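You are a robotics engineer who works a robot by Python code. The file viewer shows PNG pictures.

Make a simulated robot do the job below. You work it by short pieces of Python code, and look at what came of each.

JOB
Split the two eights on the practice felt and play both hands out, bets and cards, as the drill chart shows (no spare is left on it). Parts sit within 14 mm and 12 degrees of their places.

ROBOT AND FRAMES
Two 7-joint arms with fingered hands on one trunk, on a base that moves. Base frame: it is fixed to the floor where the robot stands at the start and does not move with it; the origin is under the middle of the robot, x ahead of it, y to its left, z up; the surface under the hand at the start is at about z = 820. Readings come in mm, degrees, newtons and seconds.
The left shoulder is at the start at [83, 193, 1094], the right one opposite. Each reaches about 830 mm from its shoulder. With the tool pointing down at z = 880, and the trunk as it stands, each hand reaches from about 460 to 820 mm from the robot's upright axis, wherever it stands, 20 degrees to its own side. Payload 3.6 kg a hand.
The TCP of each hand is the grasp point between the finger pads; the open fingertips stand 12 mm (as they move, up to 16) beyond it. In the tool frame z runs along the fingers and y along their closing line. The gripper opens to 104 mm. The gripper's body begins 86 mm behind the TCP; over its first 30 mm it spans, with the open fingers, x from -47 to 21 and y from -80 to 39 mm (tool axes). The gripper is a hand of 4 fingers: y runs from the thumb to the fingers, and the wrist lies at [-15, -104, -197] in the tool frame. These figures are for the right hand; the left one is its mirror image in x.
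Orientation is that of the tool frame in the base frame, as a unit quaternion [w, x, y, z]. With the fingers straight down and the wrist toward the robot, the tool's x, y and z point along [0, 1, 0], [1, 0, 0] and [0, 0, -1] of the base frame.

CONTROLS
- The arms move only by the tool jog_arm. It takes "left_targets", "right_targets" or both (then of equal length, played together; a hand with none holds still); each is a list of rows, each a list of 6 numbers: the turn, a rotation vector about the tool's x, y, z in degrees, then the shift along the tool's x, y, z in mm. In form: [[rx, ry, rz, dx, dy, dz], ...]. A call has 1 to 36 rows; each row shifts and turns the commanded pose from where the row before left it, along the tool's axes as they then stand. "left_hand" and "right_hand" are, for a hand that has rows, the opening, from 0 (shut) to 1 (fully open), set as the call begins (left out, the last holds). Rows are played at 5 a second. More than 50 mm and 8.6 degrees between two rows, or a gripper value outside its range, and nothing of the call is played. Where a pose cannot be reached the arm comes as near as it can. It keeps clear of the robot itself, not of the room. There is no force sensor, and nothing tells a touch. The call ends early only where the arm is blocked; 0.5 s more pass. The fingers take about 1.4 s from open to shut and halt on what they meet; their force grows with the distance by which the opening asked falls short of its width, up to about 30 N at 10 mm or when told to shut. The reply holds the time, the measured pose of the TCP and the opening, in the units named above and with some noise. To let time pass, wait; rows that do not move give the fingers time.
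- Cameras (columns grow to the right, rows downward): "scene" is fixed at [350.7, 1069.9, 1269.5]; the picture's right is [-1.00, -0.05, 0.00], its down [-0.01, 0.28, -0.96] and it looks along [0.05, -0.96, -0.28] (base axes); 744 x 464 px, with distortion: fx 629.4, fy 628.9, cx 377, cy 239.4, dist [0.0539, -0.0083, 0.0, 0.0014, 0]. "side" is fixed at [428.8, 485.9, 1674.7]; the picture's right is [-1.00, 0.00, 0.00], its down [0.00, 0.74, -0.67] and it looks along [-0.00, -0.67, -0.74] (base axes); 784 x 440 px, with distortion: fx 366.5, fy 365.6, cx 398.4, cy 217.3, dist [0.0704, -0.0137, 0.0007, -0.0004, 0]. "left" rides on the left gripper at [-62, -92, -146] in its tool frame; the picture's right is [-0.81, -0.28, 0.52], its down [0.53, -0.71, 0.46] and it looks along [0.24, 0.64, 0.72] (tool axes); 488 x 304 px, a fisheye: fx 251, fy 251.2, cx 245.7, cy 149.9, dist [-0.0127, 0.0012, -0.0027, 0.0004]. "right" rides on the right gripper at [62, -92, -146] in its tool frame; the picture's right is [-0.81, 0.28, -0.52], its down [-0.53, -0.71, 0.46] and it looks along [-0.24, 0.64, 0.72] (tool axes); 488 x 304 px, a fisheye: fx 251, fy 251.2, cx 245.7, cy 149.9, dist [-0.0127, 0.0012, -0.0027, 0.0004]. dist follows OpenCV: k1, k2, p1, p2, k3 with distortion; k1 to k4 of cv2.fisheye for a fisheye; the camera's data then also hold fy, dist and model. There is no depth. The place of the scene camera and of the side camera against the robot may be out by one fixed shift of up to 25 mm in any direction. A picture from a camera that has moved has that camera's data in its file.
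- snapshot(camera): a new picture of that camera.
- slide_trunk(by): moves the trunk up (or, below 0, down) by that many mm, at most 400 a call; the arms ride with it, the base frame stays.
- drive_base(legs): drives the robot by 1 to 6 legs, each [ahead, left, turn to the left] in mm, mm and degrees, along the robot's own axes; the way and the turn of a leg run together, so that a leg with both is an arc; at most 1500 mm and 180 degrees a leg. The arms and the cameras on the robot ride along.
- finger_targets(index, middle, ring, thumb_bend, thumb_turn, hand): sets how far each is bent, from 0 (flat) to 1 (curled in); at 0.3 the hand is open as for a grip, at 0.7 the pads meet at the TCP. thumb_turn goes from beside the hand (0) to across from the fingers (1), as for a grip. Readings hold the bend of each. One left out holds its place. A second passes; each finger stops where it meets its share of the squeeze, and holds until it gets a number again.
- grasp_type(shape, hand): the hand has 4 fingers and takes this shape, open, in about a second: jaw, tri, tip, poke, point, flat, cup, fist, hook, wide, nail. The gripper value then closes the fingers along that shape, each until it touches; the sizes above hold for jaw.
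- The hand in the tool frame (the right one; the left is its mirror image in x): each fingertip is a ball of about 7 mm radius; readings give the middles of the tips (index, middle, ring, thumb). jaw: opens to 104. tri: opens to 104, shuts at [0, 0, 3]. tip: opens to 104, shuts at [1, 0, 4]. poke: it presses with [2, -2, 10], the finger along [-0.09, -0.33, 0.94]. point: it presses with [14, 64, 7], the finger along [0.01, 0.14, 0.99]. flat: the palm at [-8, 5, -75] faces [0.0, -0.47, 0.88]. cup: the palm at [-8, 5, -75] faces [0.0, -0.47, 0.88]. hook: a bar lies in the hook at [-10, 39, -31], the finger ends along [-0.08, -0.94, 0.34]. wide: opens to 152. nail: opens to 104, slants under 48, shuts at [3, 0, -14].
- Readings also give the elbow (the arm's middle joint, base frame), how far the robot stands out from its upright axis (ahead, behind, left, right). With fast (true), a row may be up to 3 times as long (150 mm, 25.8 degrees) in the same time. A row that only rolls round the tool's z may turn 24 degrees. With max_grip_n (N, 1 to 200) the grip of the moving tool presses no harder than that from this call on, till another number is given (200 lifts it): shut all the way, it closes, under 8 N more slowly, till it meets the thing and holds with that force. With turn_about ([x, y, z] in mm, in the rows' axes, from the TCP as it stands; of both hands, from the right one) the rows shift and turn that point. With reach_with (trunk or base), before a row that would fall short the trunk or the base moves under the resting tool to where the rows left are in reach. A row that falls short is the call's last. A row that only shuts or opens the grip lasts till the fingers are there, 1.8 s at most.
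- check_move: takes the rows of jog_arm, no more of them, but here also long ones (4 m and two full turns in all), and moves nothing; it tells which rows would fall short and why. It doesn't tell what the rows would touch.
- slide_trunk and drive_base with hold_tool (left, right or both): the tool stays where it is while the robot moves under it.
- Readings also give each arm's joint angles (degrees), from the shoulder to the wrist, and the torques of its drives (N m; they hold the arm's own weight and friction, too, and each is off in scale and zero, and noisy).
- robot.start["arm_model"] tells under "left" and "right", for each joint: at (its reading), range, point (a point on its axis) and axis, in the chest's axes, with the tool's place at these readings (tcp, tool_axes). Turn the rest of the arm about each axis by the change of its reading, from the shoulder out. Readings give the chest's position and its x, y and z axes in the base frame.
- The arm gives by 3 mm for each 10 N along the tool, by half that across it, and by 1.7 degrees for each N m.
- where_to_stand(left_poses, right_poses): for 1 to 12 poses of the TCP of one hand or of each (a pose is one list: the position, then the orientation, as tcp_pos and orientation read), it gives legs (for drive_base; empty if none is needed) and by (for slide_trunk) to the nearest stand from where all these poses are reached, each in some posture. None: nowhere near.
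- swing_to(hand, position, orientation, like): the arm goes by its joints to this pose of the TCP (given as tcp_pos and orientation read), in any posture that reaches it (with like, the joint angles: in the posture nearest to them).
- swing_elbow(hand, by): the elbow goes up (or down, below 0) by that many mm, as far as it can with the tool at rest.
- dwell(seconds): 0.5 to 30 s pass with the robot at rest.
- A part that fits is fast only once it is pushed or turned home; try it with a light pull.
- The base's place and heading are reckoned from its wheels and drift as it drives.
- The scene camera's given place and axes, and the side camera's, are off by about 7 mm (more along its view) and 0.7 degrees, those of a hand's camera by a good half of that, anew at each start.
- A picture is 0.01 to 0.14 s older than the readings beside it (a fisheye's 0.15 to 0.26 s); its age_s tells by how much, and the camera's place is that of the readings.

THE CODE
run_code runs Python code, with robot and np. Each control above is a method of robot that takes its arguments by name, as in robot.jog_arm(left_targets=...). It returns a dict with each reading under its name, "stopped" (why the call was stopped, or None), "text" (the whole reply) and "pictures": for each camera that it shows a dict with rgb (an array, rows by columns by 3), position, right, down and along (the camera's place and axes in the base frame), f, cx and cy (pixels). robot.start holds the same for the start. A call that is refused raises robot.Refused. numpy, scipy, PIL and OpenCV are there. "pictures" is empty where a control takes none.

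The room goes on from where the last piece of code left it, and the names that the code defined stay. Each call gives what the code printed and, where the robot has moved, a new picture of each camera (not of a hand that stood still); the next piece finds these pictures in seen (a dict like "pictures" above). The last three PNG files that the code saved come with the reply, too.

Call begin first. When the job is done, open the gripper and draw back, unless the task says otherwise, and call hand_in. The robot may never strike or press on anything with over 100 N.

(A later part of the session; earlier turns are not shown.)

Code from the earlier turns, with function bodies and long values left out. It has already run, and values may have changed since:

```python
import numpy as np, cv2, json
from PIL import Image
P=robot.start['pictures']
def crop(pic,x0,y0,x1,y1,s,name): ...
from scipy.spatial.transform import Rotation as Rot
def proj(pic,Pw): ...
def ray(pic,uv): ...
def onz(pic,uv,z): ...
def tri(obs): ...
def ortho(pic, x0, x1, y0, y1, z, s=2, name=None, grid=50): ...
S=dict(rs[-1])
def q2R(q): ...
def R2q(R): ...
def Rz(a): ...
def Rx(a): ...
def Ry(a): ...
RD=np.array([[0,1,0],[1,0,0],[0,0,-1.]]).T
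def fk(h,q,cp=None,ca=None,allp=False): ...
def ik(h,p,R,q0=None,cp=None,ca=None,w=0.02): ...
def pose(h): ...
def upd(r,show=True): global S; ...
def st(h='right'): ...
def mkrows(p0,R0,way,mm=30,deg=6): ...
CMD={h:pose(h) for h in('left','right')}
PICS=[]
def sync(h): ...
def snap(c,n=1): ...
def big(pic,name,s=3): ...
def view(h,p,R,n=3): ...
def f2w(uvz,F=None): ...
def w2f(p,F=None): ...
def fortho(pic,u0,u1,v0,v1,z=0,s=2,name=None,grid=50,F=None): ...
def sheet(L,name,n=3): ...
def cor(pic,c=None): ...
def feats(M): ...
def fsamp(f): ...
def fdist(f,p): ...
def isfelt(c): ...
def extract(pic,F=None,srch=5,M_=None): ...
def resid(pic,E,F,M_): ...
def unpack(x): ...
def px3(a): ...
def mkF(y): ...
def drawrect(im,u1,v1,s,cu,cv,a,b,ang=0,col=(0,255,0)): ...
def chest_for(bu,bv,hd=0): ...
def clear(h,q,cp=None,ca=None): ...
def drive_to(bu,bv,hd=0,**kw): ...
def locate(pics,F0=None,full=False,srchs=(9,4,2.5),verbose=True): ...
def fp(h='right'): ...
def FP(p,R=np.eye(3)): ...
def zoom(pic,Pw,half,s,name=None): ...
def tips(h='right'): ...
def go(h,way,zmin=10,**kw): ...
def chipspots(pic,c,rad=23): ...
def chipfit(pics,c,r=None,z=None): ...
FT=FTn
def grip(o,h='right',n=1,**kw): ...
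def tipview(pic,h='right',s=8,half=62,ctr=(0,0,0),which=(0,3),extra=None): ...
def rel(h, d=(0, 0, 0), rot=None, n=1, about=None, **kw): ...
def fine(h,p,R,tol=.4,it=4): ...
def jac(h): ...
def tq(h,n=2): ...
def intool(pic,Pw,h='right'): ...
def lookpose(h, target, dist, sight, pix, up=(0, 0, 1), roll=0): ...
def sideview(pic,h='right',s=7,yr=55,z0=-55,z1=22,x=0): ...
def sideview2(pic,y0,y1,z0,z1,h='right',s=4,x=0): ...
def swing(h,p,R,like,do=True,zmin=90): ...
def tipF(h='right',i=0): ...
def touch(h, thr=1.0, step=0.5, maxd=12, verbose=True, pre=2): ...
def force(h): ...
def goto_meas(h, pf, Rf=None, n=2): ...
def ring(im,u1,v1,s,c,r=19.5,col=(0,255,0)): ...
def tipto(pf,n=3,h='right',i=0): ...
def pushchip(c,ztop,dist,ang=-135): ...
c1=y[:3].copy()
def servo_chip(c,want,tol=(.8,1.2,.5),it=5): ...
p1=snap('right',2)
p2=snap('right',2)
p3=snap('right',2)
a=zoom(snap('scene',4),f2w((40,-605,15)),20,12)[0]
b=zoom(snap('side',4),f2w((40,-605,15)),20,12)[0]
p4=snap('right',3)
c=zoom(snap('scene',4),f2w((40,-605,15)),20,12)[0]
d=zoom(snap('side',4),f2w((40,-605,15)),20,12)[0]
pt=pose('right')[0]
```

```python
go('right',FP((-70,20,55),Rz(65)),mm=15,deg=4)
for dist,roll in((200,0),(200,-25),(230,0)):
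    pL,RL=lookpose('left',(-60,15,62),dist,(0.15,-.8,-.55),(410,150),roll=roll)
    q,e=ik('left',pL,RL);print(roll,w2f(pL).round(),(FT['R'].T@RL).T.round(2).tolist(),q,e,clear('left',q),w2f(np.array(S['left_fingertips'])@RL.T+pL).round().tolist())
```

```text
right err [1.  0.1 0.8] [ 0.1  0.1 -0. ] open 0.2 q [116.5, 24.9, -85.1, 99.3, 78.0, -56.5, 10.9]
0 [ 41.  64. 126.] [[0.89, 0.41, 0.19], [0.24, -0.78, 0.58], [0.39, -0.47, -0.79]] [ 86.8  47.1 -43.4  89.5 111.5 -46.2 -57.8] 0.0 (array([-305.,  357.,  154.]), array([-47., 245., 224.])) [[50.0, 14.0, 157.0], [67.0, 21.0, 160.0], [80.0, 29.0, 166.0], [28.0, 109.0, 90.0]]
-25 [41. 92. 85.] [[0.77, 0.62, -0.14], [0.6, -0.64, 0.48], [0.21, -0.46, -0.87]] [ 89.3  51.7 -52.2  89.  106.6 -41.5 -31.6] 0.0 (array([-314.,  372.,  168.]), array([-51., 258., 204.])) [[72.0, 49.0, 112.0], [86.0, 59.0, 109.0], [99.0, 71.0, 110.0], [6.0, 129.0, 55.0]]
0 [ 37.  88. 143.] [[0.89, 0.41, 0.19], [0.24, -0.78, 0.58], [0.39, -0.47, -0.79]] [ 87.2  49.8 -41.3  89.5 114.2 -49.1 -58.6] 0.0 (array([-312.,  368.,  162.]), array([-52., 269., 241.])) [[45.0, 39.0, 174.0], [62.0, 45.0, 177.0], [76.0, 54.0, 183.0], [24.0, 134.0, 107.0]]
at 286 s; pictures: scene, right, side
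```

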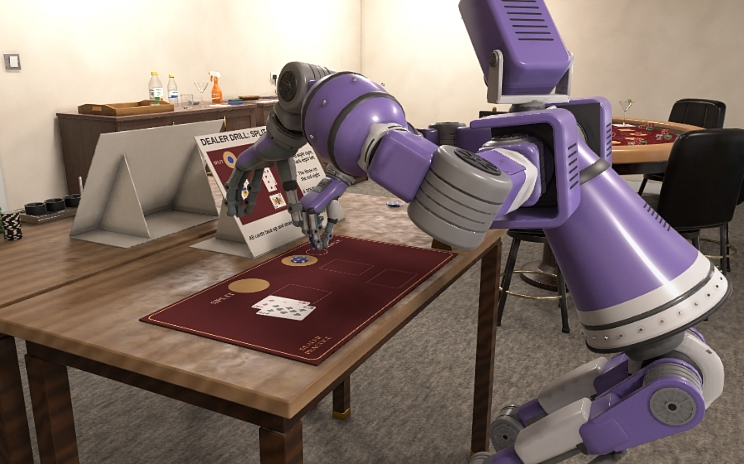

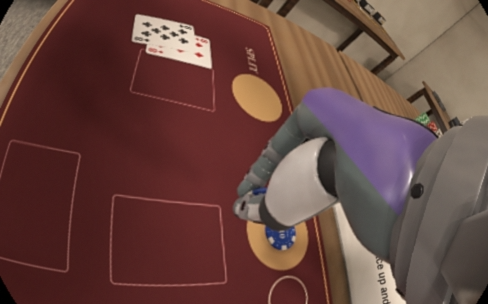

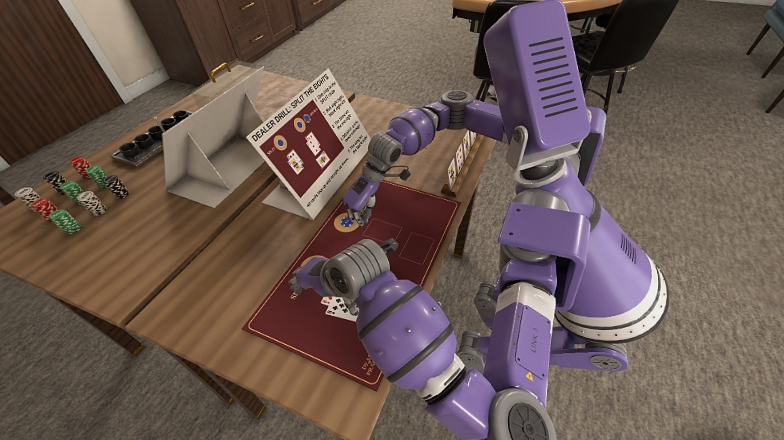

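```python
pL,RL=lookpose('left',(-60,15,62),245,(0.2,-.9,-.38),(410,150),roll=0)
q,e=ik('left',pL,RL);print(w2f(pL).round(),q,e,clear('left',q),w2f(np.array(S['left_fingertips'])@RL.T+pL).round().tolist())
go('left',[(pL+FT['R']@np.array([-30,70,50]),RL)]);print(clear('left',S['left_joint angles']))
go('left',(pL,RL),mm=20);print(clear('left',S['left_joint angles']));upd(robot.dwell(seconds=.6))
pk=snap('left',5)
def toolplane(pic,h='right',y=-1.5,xr=(-50,40),zr=(-50,30),s=9):
    Sx=pic['S'];p=np.array(Sx[h+'_tcp_pos']);R=q2R(Sx[h+'_orientation'])
    F=dict(o=p+R[:,1]*y,R=np.c_[-R[:,2],-R[:,0],R[:,1]])
    im=fortho(cor(pic),-zr[1],-zr[0],-xr[1],-xr[0],0,s,grid=10,F=F)
    for i in(0,):
        t=Sx[h+'_fingertips'][i];cv2.circle(im,(int((-xr[0]+t[0])*s),int((-zr[0]+t[2])*s)),7*s,(0,255,0),1,cv2.LINE_AA)
    return im
Image.fromarray(toolplane(pk)).save('a.png')
```

```text
[ 28. 120. 136.] [ 71.4  47.8 -23.9  88.7 122.  -50.2 -68.6] 0.0 (array([-344.,  365.,  116.]), array([-70., 313., 193.])) [[37.0, 78.0, 176.0], [53.0, 85.0, 179.0], [66.0, 95.0, 184.0], [15.0, 157.0, 91.0]]
left err [ 3.3 -0.3 -1.3] [-0.1 -0.2 -0.1] open 103.9 q [99.9, 71.9, -65.4, 88.3, 163.8, -46.4, -90.2]
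(array([-383.,  430.,  234.]), array([-97., 385., 242.]))
left err [ 0.1 -1.7 -2.3] [-0.1  0.   0.1] open 103.9 q [84.3, 58.4, -49.2, 88.6, 145.7, -39.9, -82.8]
(array([-346.,  396.,  172.]), array([-69., 313., 191.]))
at 291 s; pictures: scene, left, side, a.png
```

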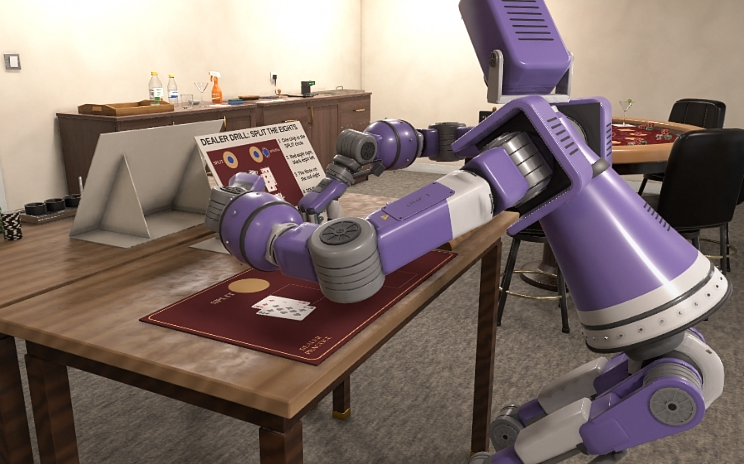

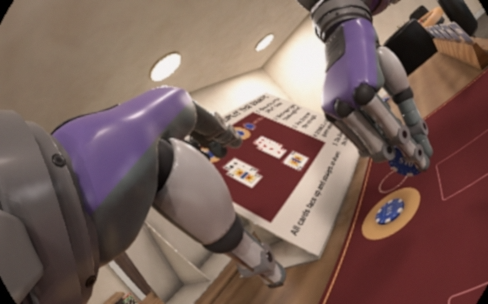

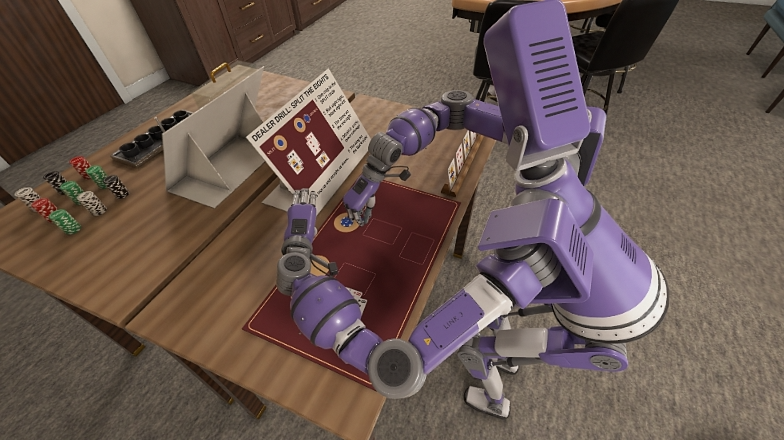

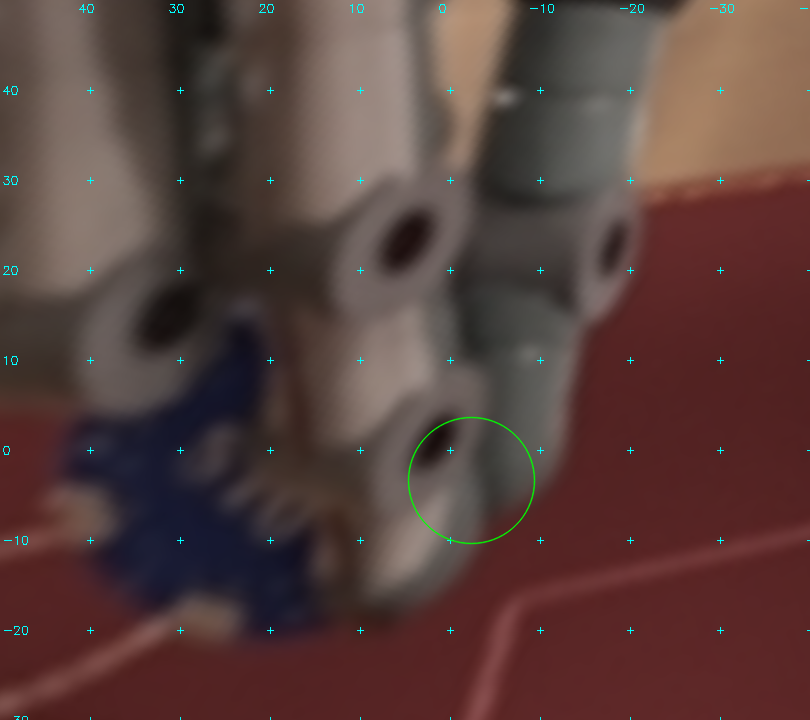

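```python
go('left',[(pL+FT['R']@np.array([-30,70,50]),RL)])
go('left',FP((-130,400,190),Rz(-15)));print(clear('left',S['left_joint angles']))
upd(robot.dwell(seconds=.5));Fr=locate(snap('right',3))
Rlean=Rz(40)@Ry(-30)@Rx(10)
print((Rlean@RD).T.round(2))
for nm,pt in dict(rim=(-22,0,17),nail=(0,-13,12),ring=(-32,-5,-24)).items(): print(nm,(Rlean@RD@np.array(pt)).round(1))
go('right',FP((-5,200,50),Rlean),mm=15,deg=3);print(clear('right',S['right_joint angles']),S['right_fingertips'])
upd(robot.dwell(seconds=.5));pk=snap('right',3);Fr=locate(pk)
```

```text
left err [-0.4 -1.  -1.2] [-0.1  0.   0.1] open 103.9 q [79.4, 66.3, -35.9, 89.0, 146.0, -50.3, -77.6]
left err [ 1.9  0.7 -1. ] [-0.2  0.   0.1] open 103.9 q [77.2, 98.8, -28.9, 101.5, 104.8, -67.0, -8.1]
(array([-505.,  452.,  313.]), array([-226.,  445.,  386.]))
locate: shift [-1.17  1.77  2.34  0.34  0.    0.  ] n [257] med 0.07
[[-0.7   0.7   0.15]
 [ 0.66  0.56  0.5 ]
 [ 0.27  0.45 -0.85]]
rim [ 19.9  -7.7 -17.8]
nail [ -5.4  -1.8 -16.7]
ring [ 12.7 -35.9  13.2]
right err [1.8 1.3 4.9] [-0.2 -0.2 -0.1] open 0.2 q [96.8, 1.7, -75.3, 81.6, 22.8, -39.7, 51.3]
(array([-218., -225.,  139.]), array([-115.,   45.,  168.])) [[2.4, 6.0, 3.4], [-8.9, -3.5, -52.3], [-25.3, -5.4, -60.1], [0.4, -8.7, 3.2]]
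locate: shift [ 1.68  2.62  1.54  0.76  0.   -0.  ] n [86] med 0.09
at 299 s; pictures: scene, right, left, side
```

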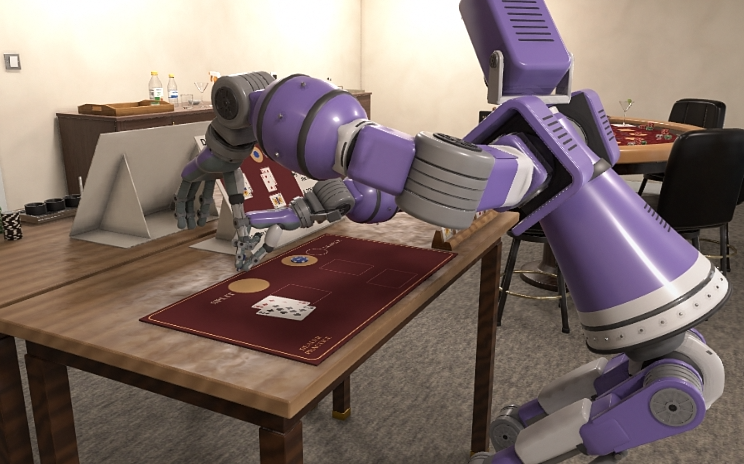

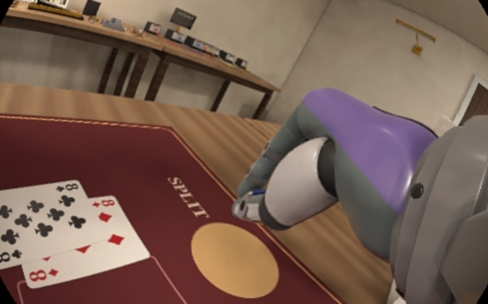

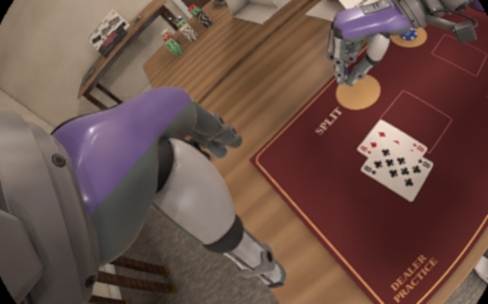

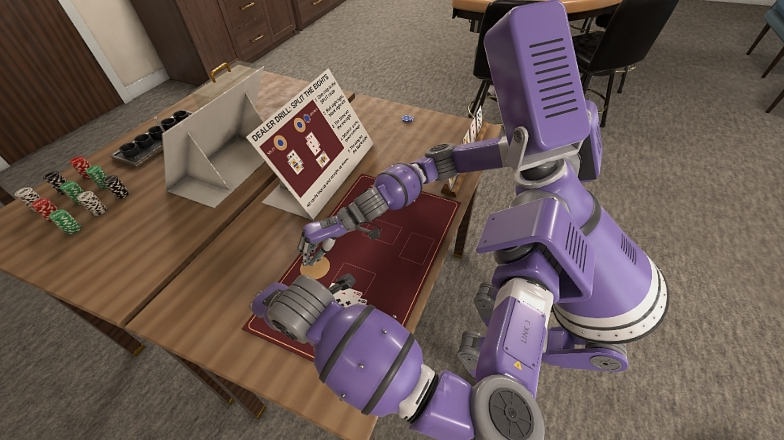

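```python
upd(robot.swing_elbow(hand='right',by=90));print(clear('right',S['right_joint angles']),S['right_joint angles'],fp()[0].round(1))
sc=snap('scene',4);sd=snap('side',4)
def cropim(pic,x0,y0,x1,y1,s): return np.array(Image.fromarray(pic['rgb'][y0:y1,x0:x1]).resize(((x1-x0)*s,(y1-y0)*s),Image.LANCZOS))
sheet([cropim(P['scene'],420,170,520,270,5),cropim(sc,420,170,520,270,5),cropim(PICS[2] if False else P['side'],420,100,520,200,5),cropim(sd,420,100,520,200,5)],'a.png',2)
```

```text
(array([-191., -229.,  226.]), array([-116.,   44.,  165.])) [115.6, 2.5, -100.4, 81.6, 17.6, -32.0, 85.4] [ -5.5 200.6  52.1]
at 300 s; pictures: scene, side, a.png
```

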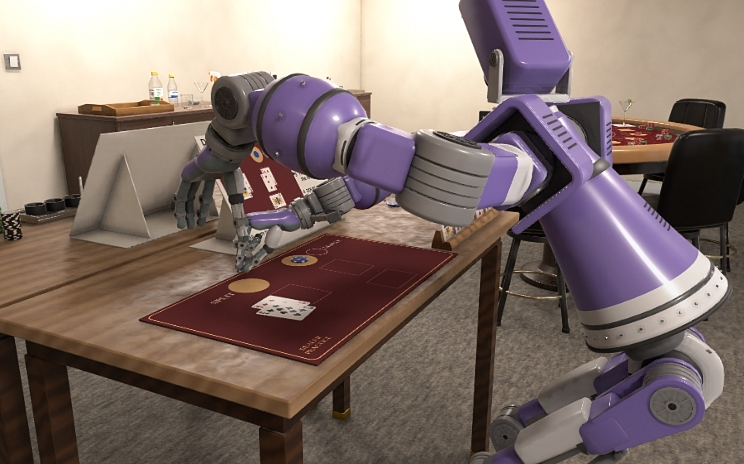

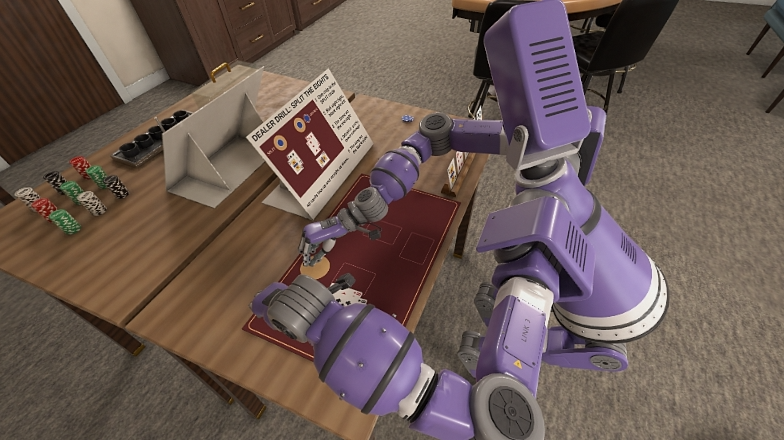

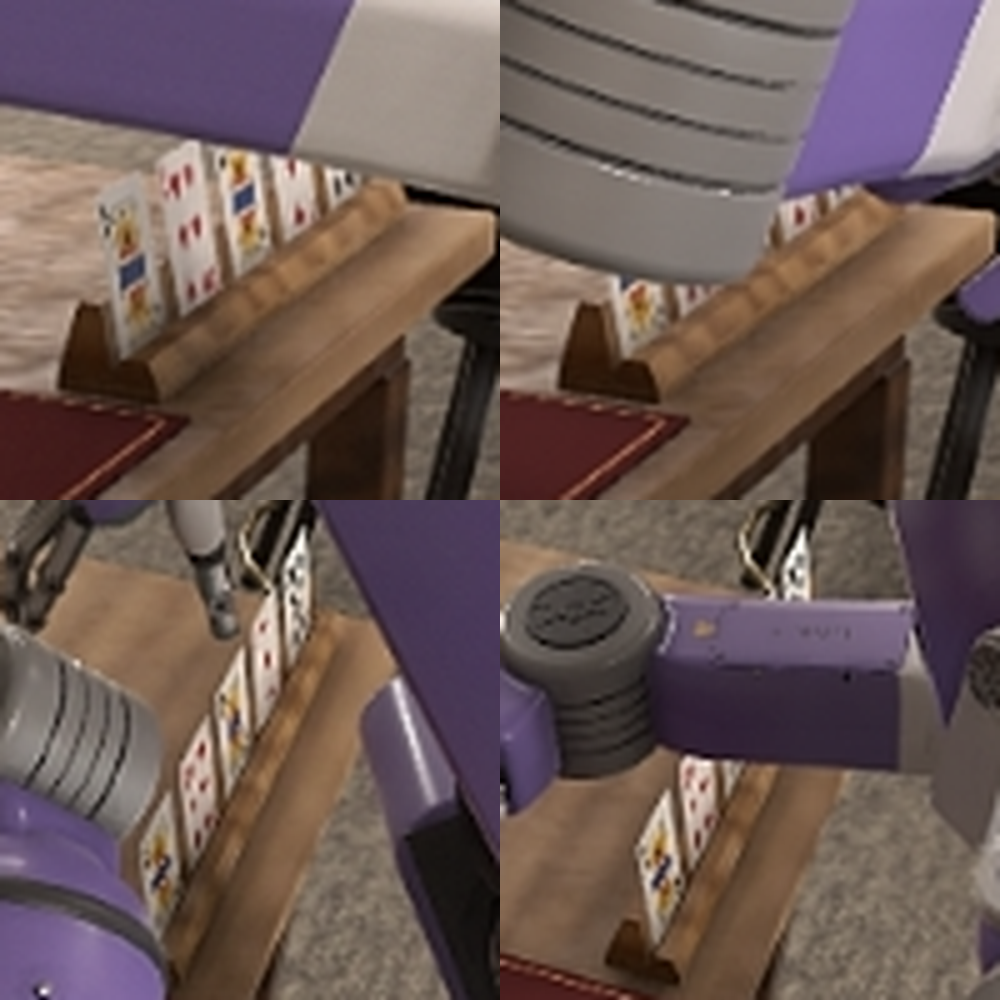

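```python
upd(robot.dwell(seconds=.5));pk=snap('right',3);Fr=locate(pk)
cur=w2f(pose('right')[0],Fr);print(cur.round(1))
rel('right',np.array([-5,200.2,30])-cur,n=6);upd(robot.dwell(seconds=.6));pk=snap('right',3);Fr=locate(pk);cur=w2f(pose('right')[0],Fr);print(cur.round(1),clear('right',S['right_joint angles']))
rel('right',np.array([-5,200.2,20])-cur,n=8);upd(robot.dwell(seconds=.6));pk=snap('right',3);Fr=locate(pk);cur=w2f(pose('right')[0],Fr);print(cur.round(1),S['right_fingertips'])
sheet([tipview(pk,s=5,half=64),zoom(snap('left',4),f2w((0,190,15)),40,8)[0],zoom(snap('scene',4),f2w((0,190,15)),40,8)[0]],'a.png',2)
```

```text
locate: shift [ 2.66  0.71  0.58  0.83  0.   -0.  ] n [90] med 0.08
[ -5.3 200.1  51.8]
locate: shift [ 1.55  2.06  1.68  0.65  0.   -0.  ] n [83] med 0.11
[ -5.5 198.8  27.4] (array([-195., -227.,  206.]), array([-117.,   45.,  142.]))
locate: shift [ 0.73  1.67  1.47  0.6   0.   -0.  ] n [77] med 0.1
[ -2.5 199.8  20.3] [[2.4, 6.0, 3.4], [-8.9, -3.5, -52.3], [-25.3, -5.4, -60.1], [0.4, -8.7, 3.2]]
at 305 s; pictures: scene, right, side, a.png
```

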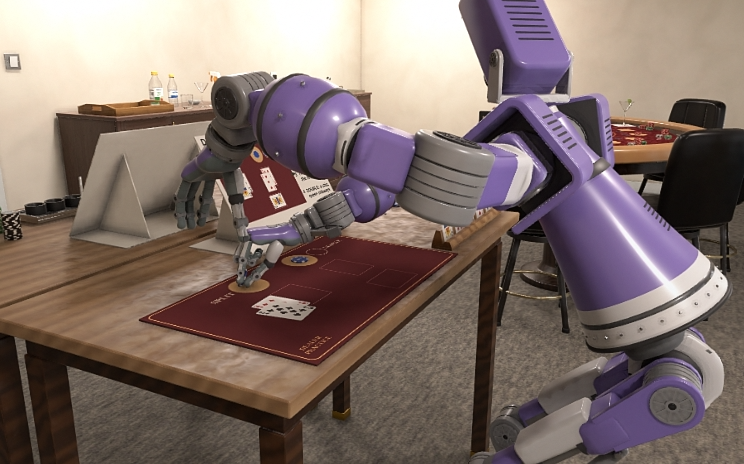

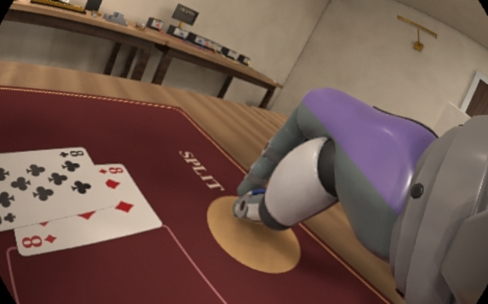

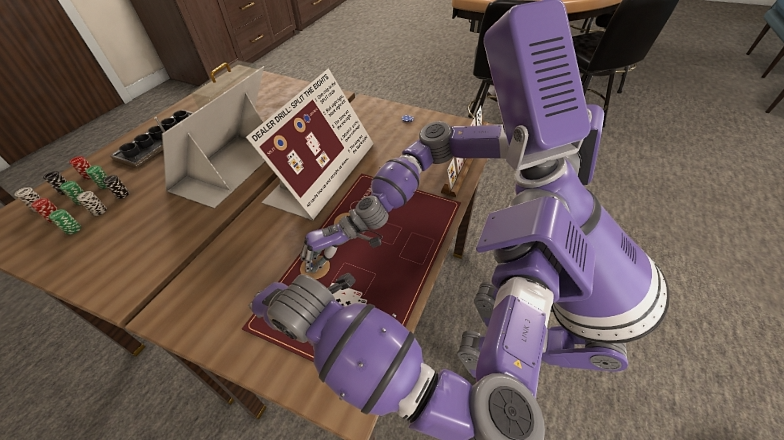

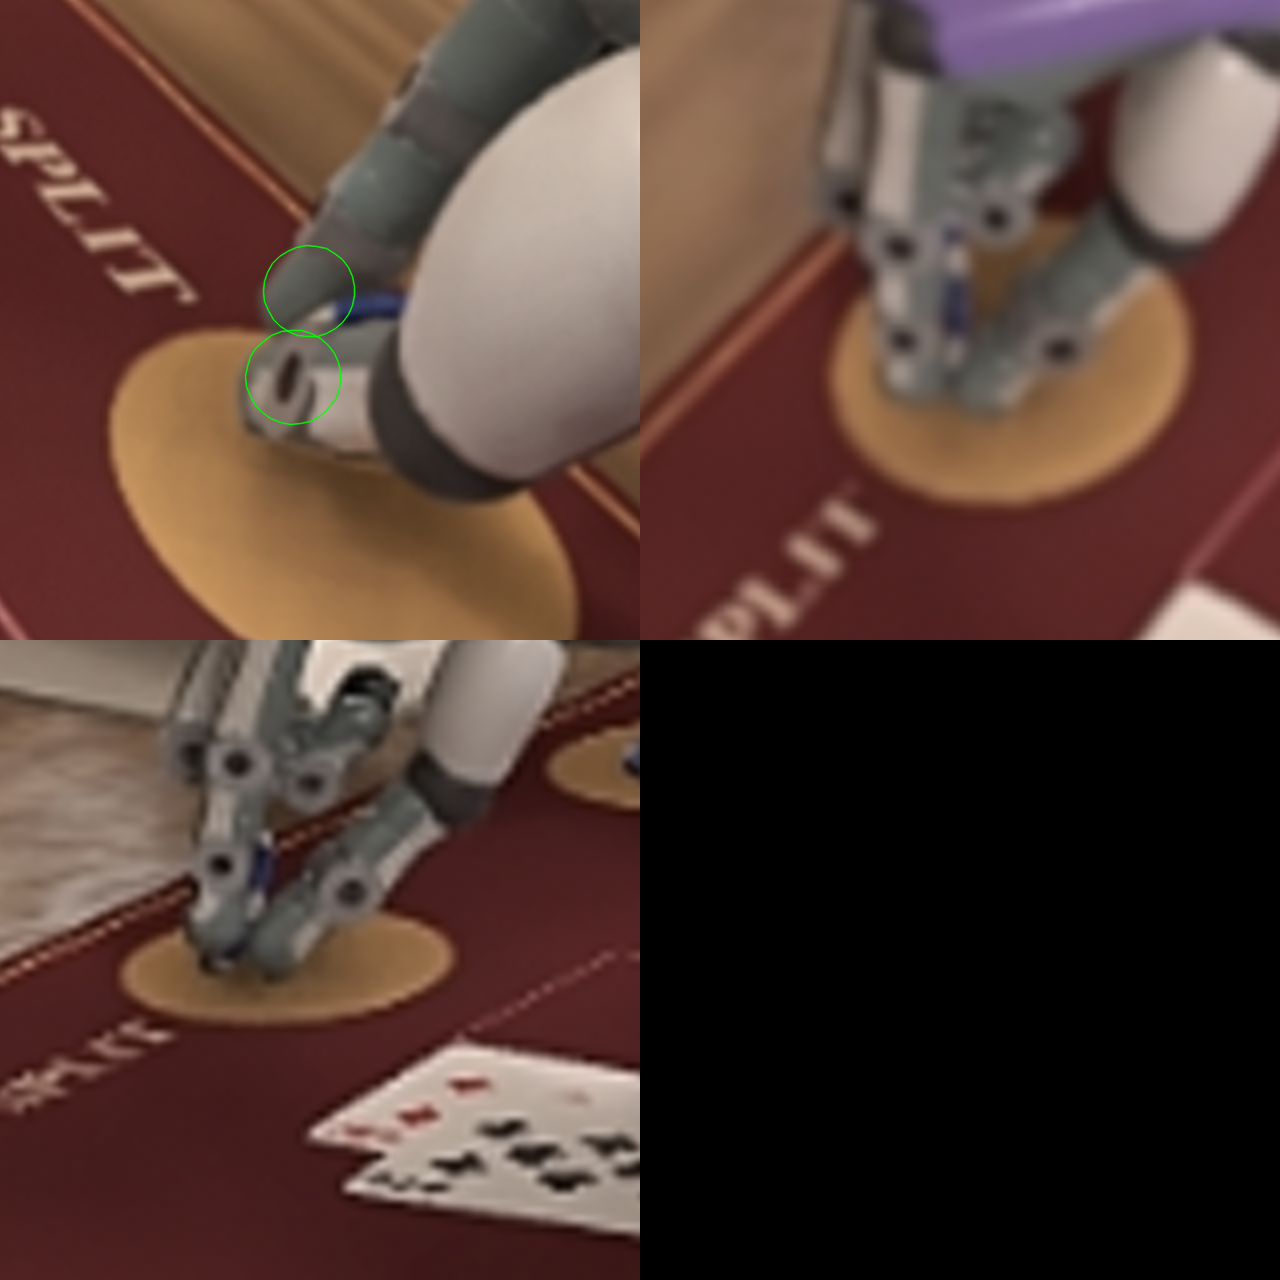

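```python
rel('right',(-1,0,-2),n=2);upd(robot.dwell(seconds=.5))
upd(robot.finger_targets(hand='right',index=0.58));print(S['right_bend'],S['right_fingertips']);upd(robot.dwell(seconds=.7))
sheet([tipview(snap('right',2),s=5,half=64),zoom(snap('left',3),f2w((0,190,15)),40,8)[0],zoom(snap('scene',3),f2w((0,190,15)),40,8)[0]],'a.png',2)
```

```text
[0.66, 0.97, 0.98, 0.7, 1.0] [[1.3, 9.0, 4.5], [-8.9, -3.5, -52.3], [-25.3, -5.4, -60.1], [0.4, -8.7, 3.2]]
at 308 s; pictures: scene, right, side, a.png
```

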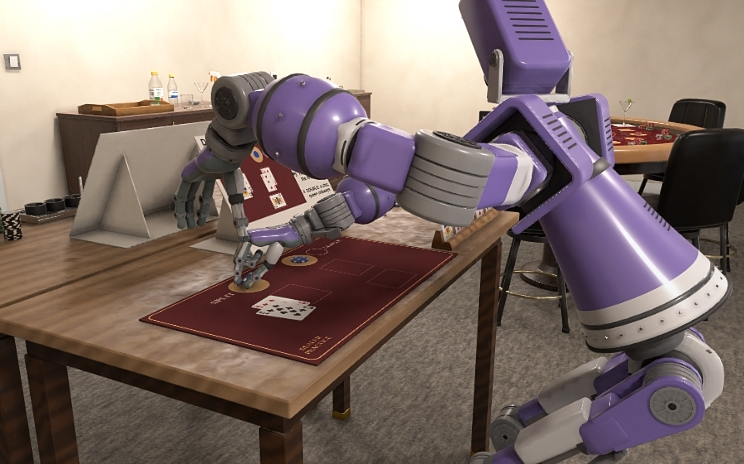

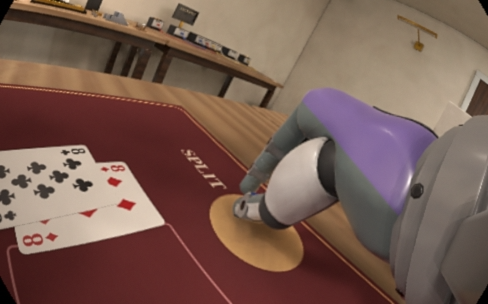

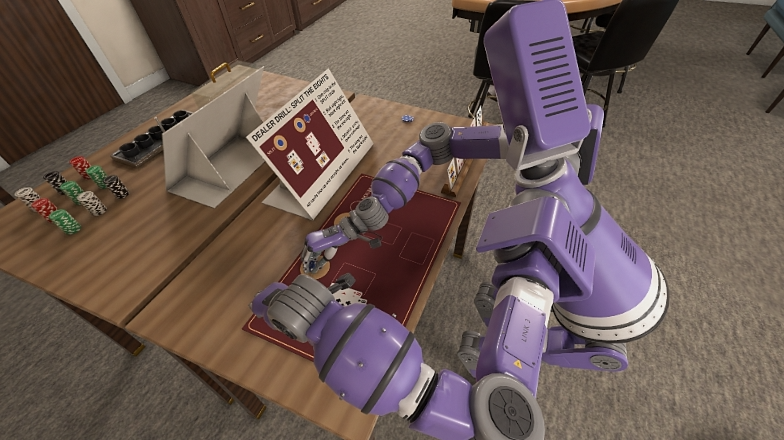

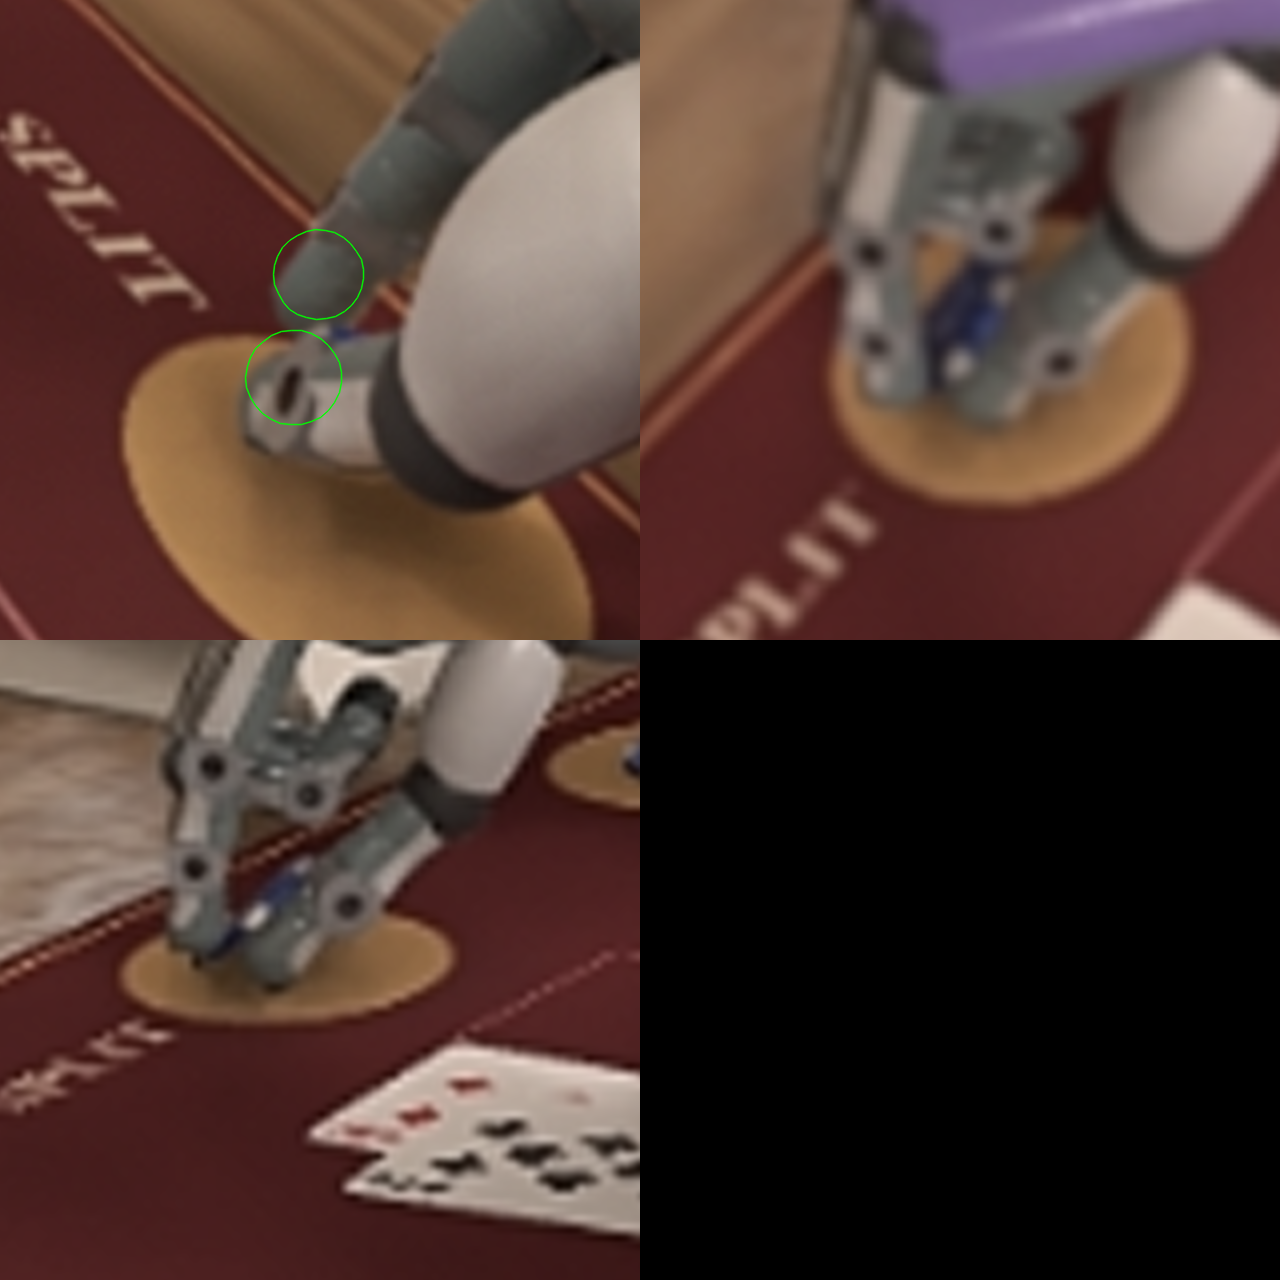

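```python
upd(robot.finger_targets(hand='right',index=0.5));print(S['right_bend'],S['right_fingertips'])
rel('right',(-19,9,1),n=10);upd(robot.dwell(seconds=.7))
sheet([tipview(snap('right',2),s=5,half=64),zoom(snap('left',3),f2w((0,190,15)),40,8)[0],zoom(snap('scene',3),f2w((0,190,15)),40,8)[0]],'a.png',2)
```

```text
[0.65, 0.97, 0.98, 0.7, 1.0] [[1.0, 11.9, 4.3], [-8.9, -3.5, -52.3], [-25.3, -5.4, -60.1], [0.4, -8.7, 3.2]]
at 313 s; pictures: scene, right, side, a.png
```

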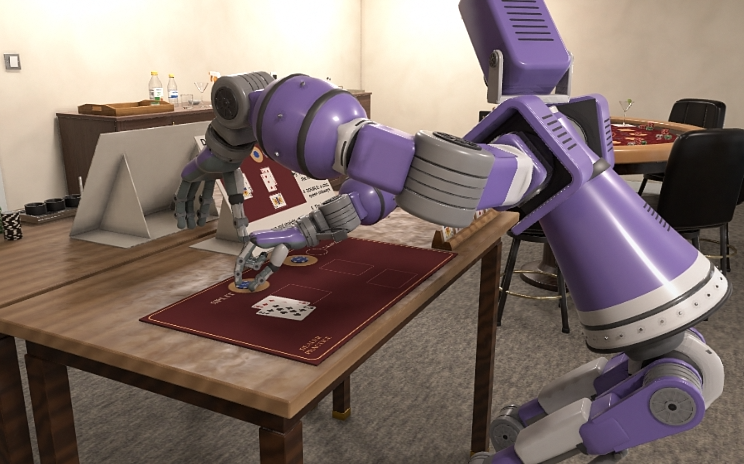

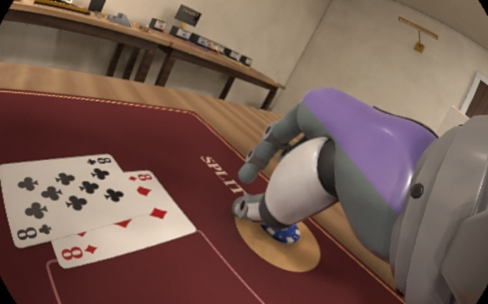

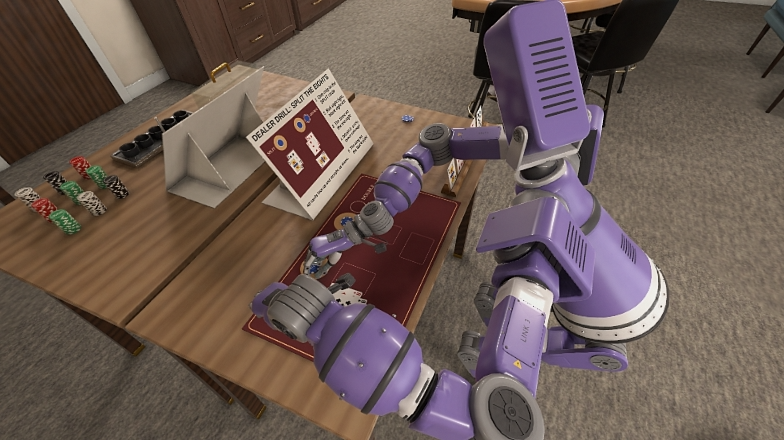

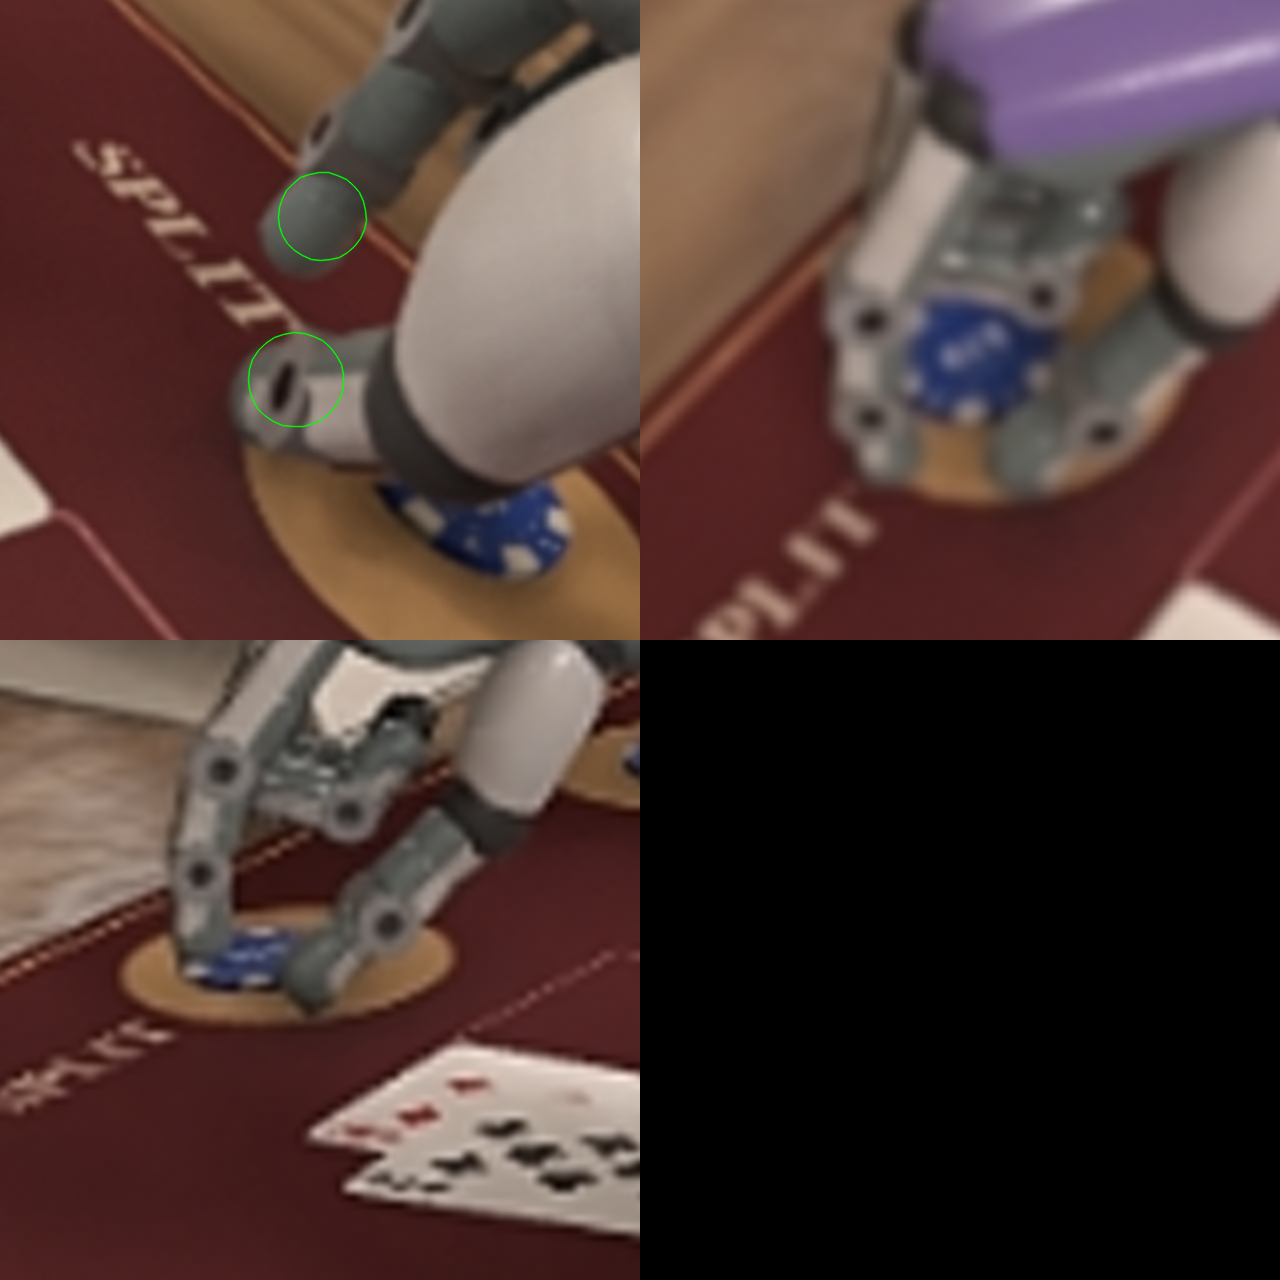

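```python
rel('right',(-3,2,45),n=4)
def elbz(h): return w2f(S[h+'_elbow'])[2]
def mv(h,way,mm=25,deg=5,chunk=5,zmin=10,emin=215,**kw):
    if isinstance(way,tuple): way=[way]
    for p,R in way:
        z=w2f(np.array(S[h+'_fingertips'])@R.T+np.array(p))[:,2].min()-7
        if z<zmin: raise Exception('fingertip would be at %.1f'%z)
    rows=mkrows(*CMD[h],way,mm,deg)
    c=robot.check_move(**{h+'_targets':mkrows(*CMD[h],way,45,8)[:36]})
    if 'every row is in reach' not in c['text']: print('CHECK:',c['text']);raise Exception('not in reach')
    for i in range(0,len(rows),chunk):
        if elbz(h)<emin: upd(robot.swing_elbow(hand=h,by=float(emin+35-elbz(h))));print('elbow raised to',elbz(h).round())
        r=upd(robot.jog_arm(**{h+'_targets':rows[i:i+chunk]},**kw))
        if r['stopped']: sync(h);print(r['text']);raise Exception('stopped')
    CMD[h]=(np.array(way[-1][0],float),way[-1][1]);p,R=pose(h)
    print(h,'err',np.round(p-CMD[h][0],1),np.round(np.degrees(Rot.from_matrix(R@CMD[h][1].T).as_rotvec()),1),'q',S[h+'_joint angles'],'elb',w2f(S[h+'_elbow']).round())
grip(1.0,n=3,max_grip_n=200)
mv('right',FP((-50,110,90),Rz(35)))
upd(robot.dwell(seconds=.6));pk=snap('right',4);Fr=locate(pk,full=True)
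def chip_on_felt(pk,F,guess):
    global FT
    F0=FT;FT=F
    try:
        y,n,e=chipfit([pk],f2w((guess[0],guess[1],3.3)),z=3.3);y,n,e=chipfit([pk],f2w(y[:3]),z=3.3)
    finally: FT=F0
    return y[:2].round(1),round(y[4],2),n,e
print(chip_on_felt(pk,Fr,(5,187)))
fortho(cor(pk),-200,60,100,320,0.5,4,'a.png',F=Fr,grid=20);
```

```text
grip 1.0 103.3 [0.3, 0.93, 0.95, 0.33, 0.97] [0.1, 58.2, 1.7] [-0.8, -58.7, 1.8]
right err [-1.4 -0.3  0.4] [-0.  -0.1  0.4] q [137.5, 4.0, -104.9, 89.4, 72.7, -54.0, 60.4] elb [-193. -240.  346.]
locate: shift [-0.72  1.37  2.64  0.31 -0.01 -0.01] n [160] med 0.05
(array([  4.7, 185.1]), np.float64(16.88), [6], np.float64(0.09))
at 319 s; pictures: scene, right, side, a.png
```

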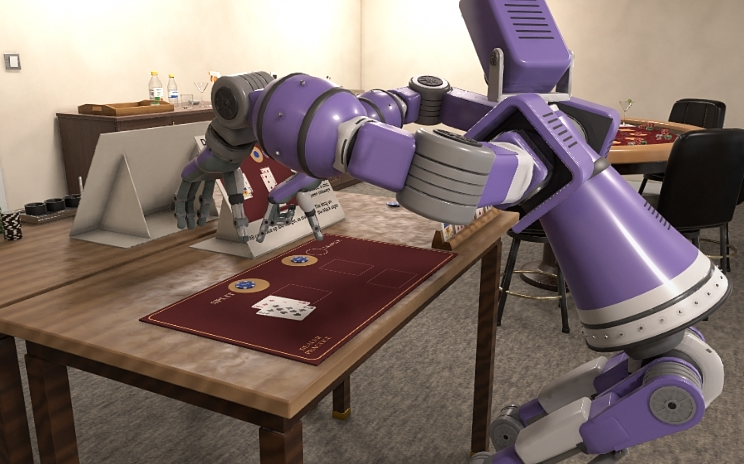

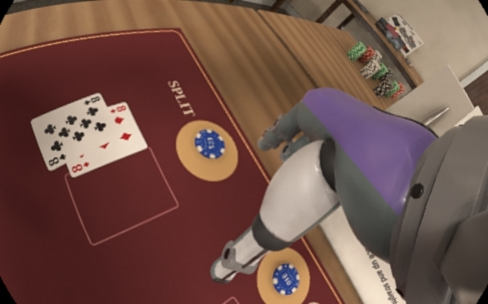

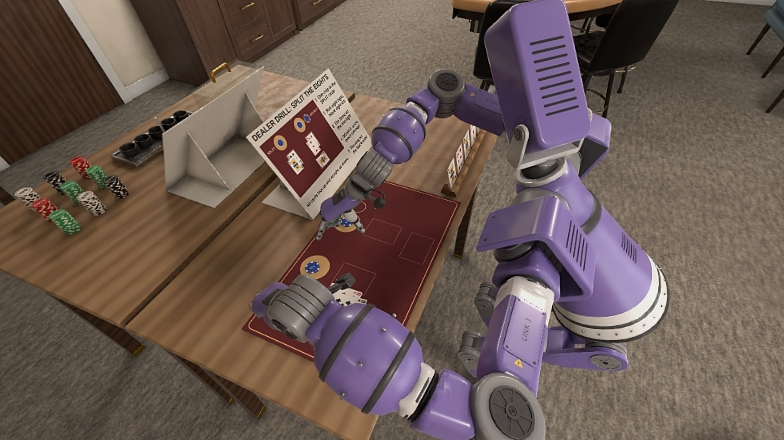

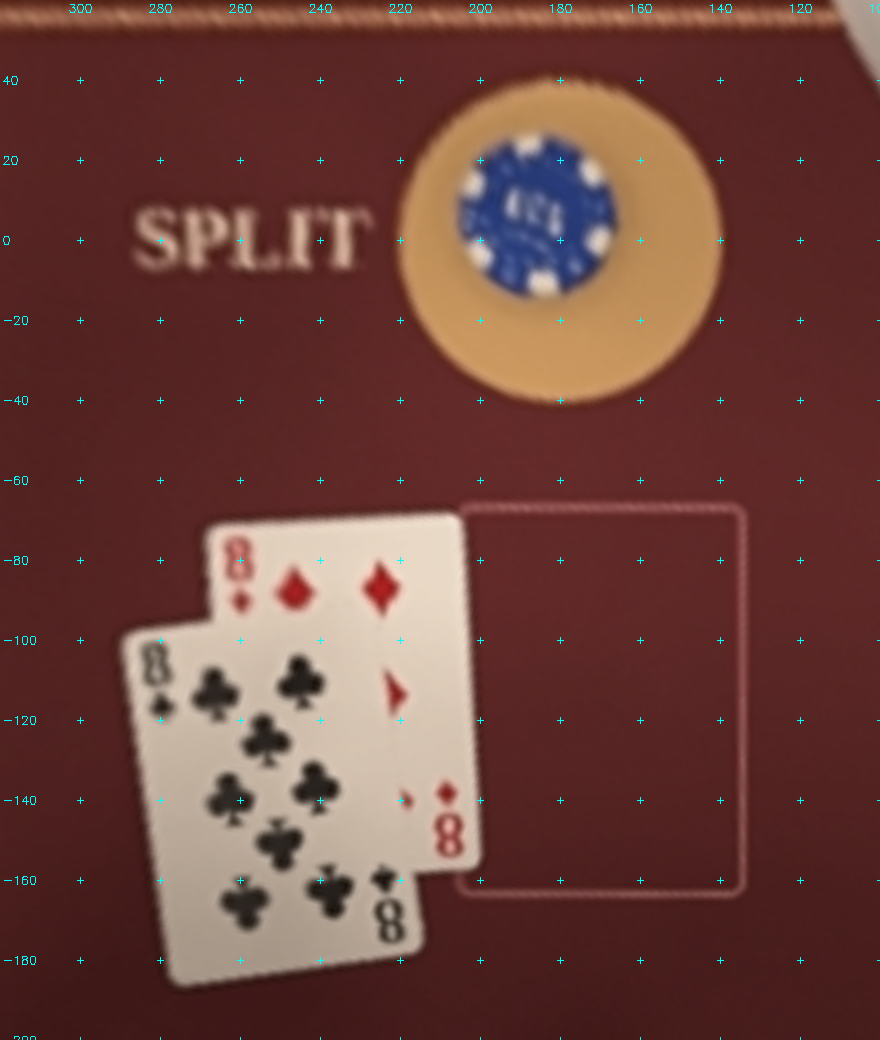

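```python
FTR=Fr;FT=locate(pk)
grip(1.0,n=1,max_grip_n=2)
Rn=Rz(40)@Ry(3);R=FP((0,0,0),Rn)[1]
mv('right',(f2w((27,208,40))-R@np.array(S['right_fingertips'][0]),R))
upd(robot.dwell(seconds=.6));FT=locate(snap('right',3));print(tips()[[0,3]].round(1))
ims=pushchip((4.7,185.1),3.6,6.8,ang=-133);sheet(ims,'a.png')
rel('right',(-15,-15,35),n=3)
upd(robot.dwell(seconds=.6));pk=snap('right',4);Fr=locate(pk,full=True);print(chip_on_felt(pk,Fr,(1,181)))
```

```text
locate: shift [-0.68  1.38  2.59  0.32 -0.   -0.  ] n [160] med 0.06
grip 1.0 103.1 [0.3, 0.93, 0.95, 0.33, 0.97] [0.1, 58.2, 1.7] [-0.8, -58.7, 1.8]
right err [-0.8  1.2  2.7] [ 0.1  0.1 -0.1] q [124.2, -9.5, -96.7, 62.8, 73.8, -56.4, 38.9] elb [-197. -168.  273.]
locate: shift [ 2.22 -0.53 -0.92  0.21 -0.   -0.  ] n [102] med 0.07
[[ 24.6 209.1  43.3]
 [-64.7 133.9  49.2]]
start [ 27.2 208.7   9.1] [ 25.8 207.8   8.6]
[ 19.7 200.2   9.2] [0.1, 58.2, 1.7]
[ 15.  194.9   7.2] [-0.8, 55.7, 2.8]
locate: shift [-1.39  0.77  0.91 -0.23  0.01 -0.11] n [149] med 0.05
(array([ -3.3, 177.6]), np.float64(16.93), [6], np.float64(0.08))
at 333 s; pictures: scene, right, side, a.png
```

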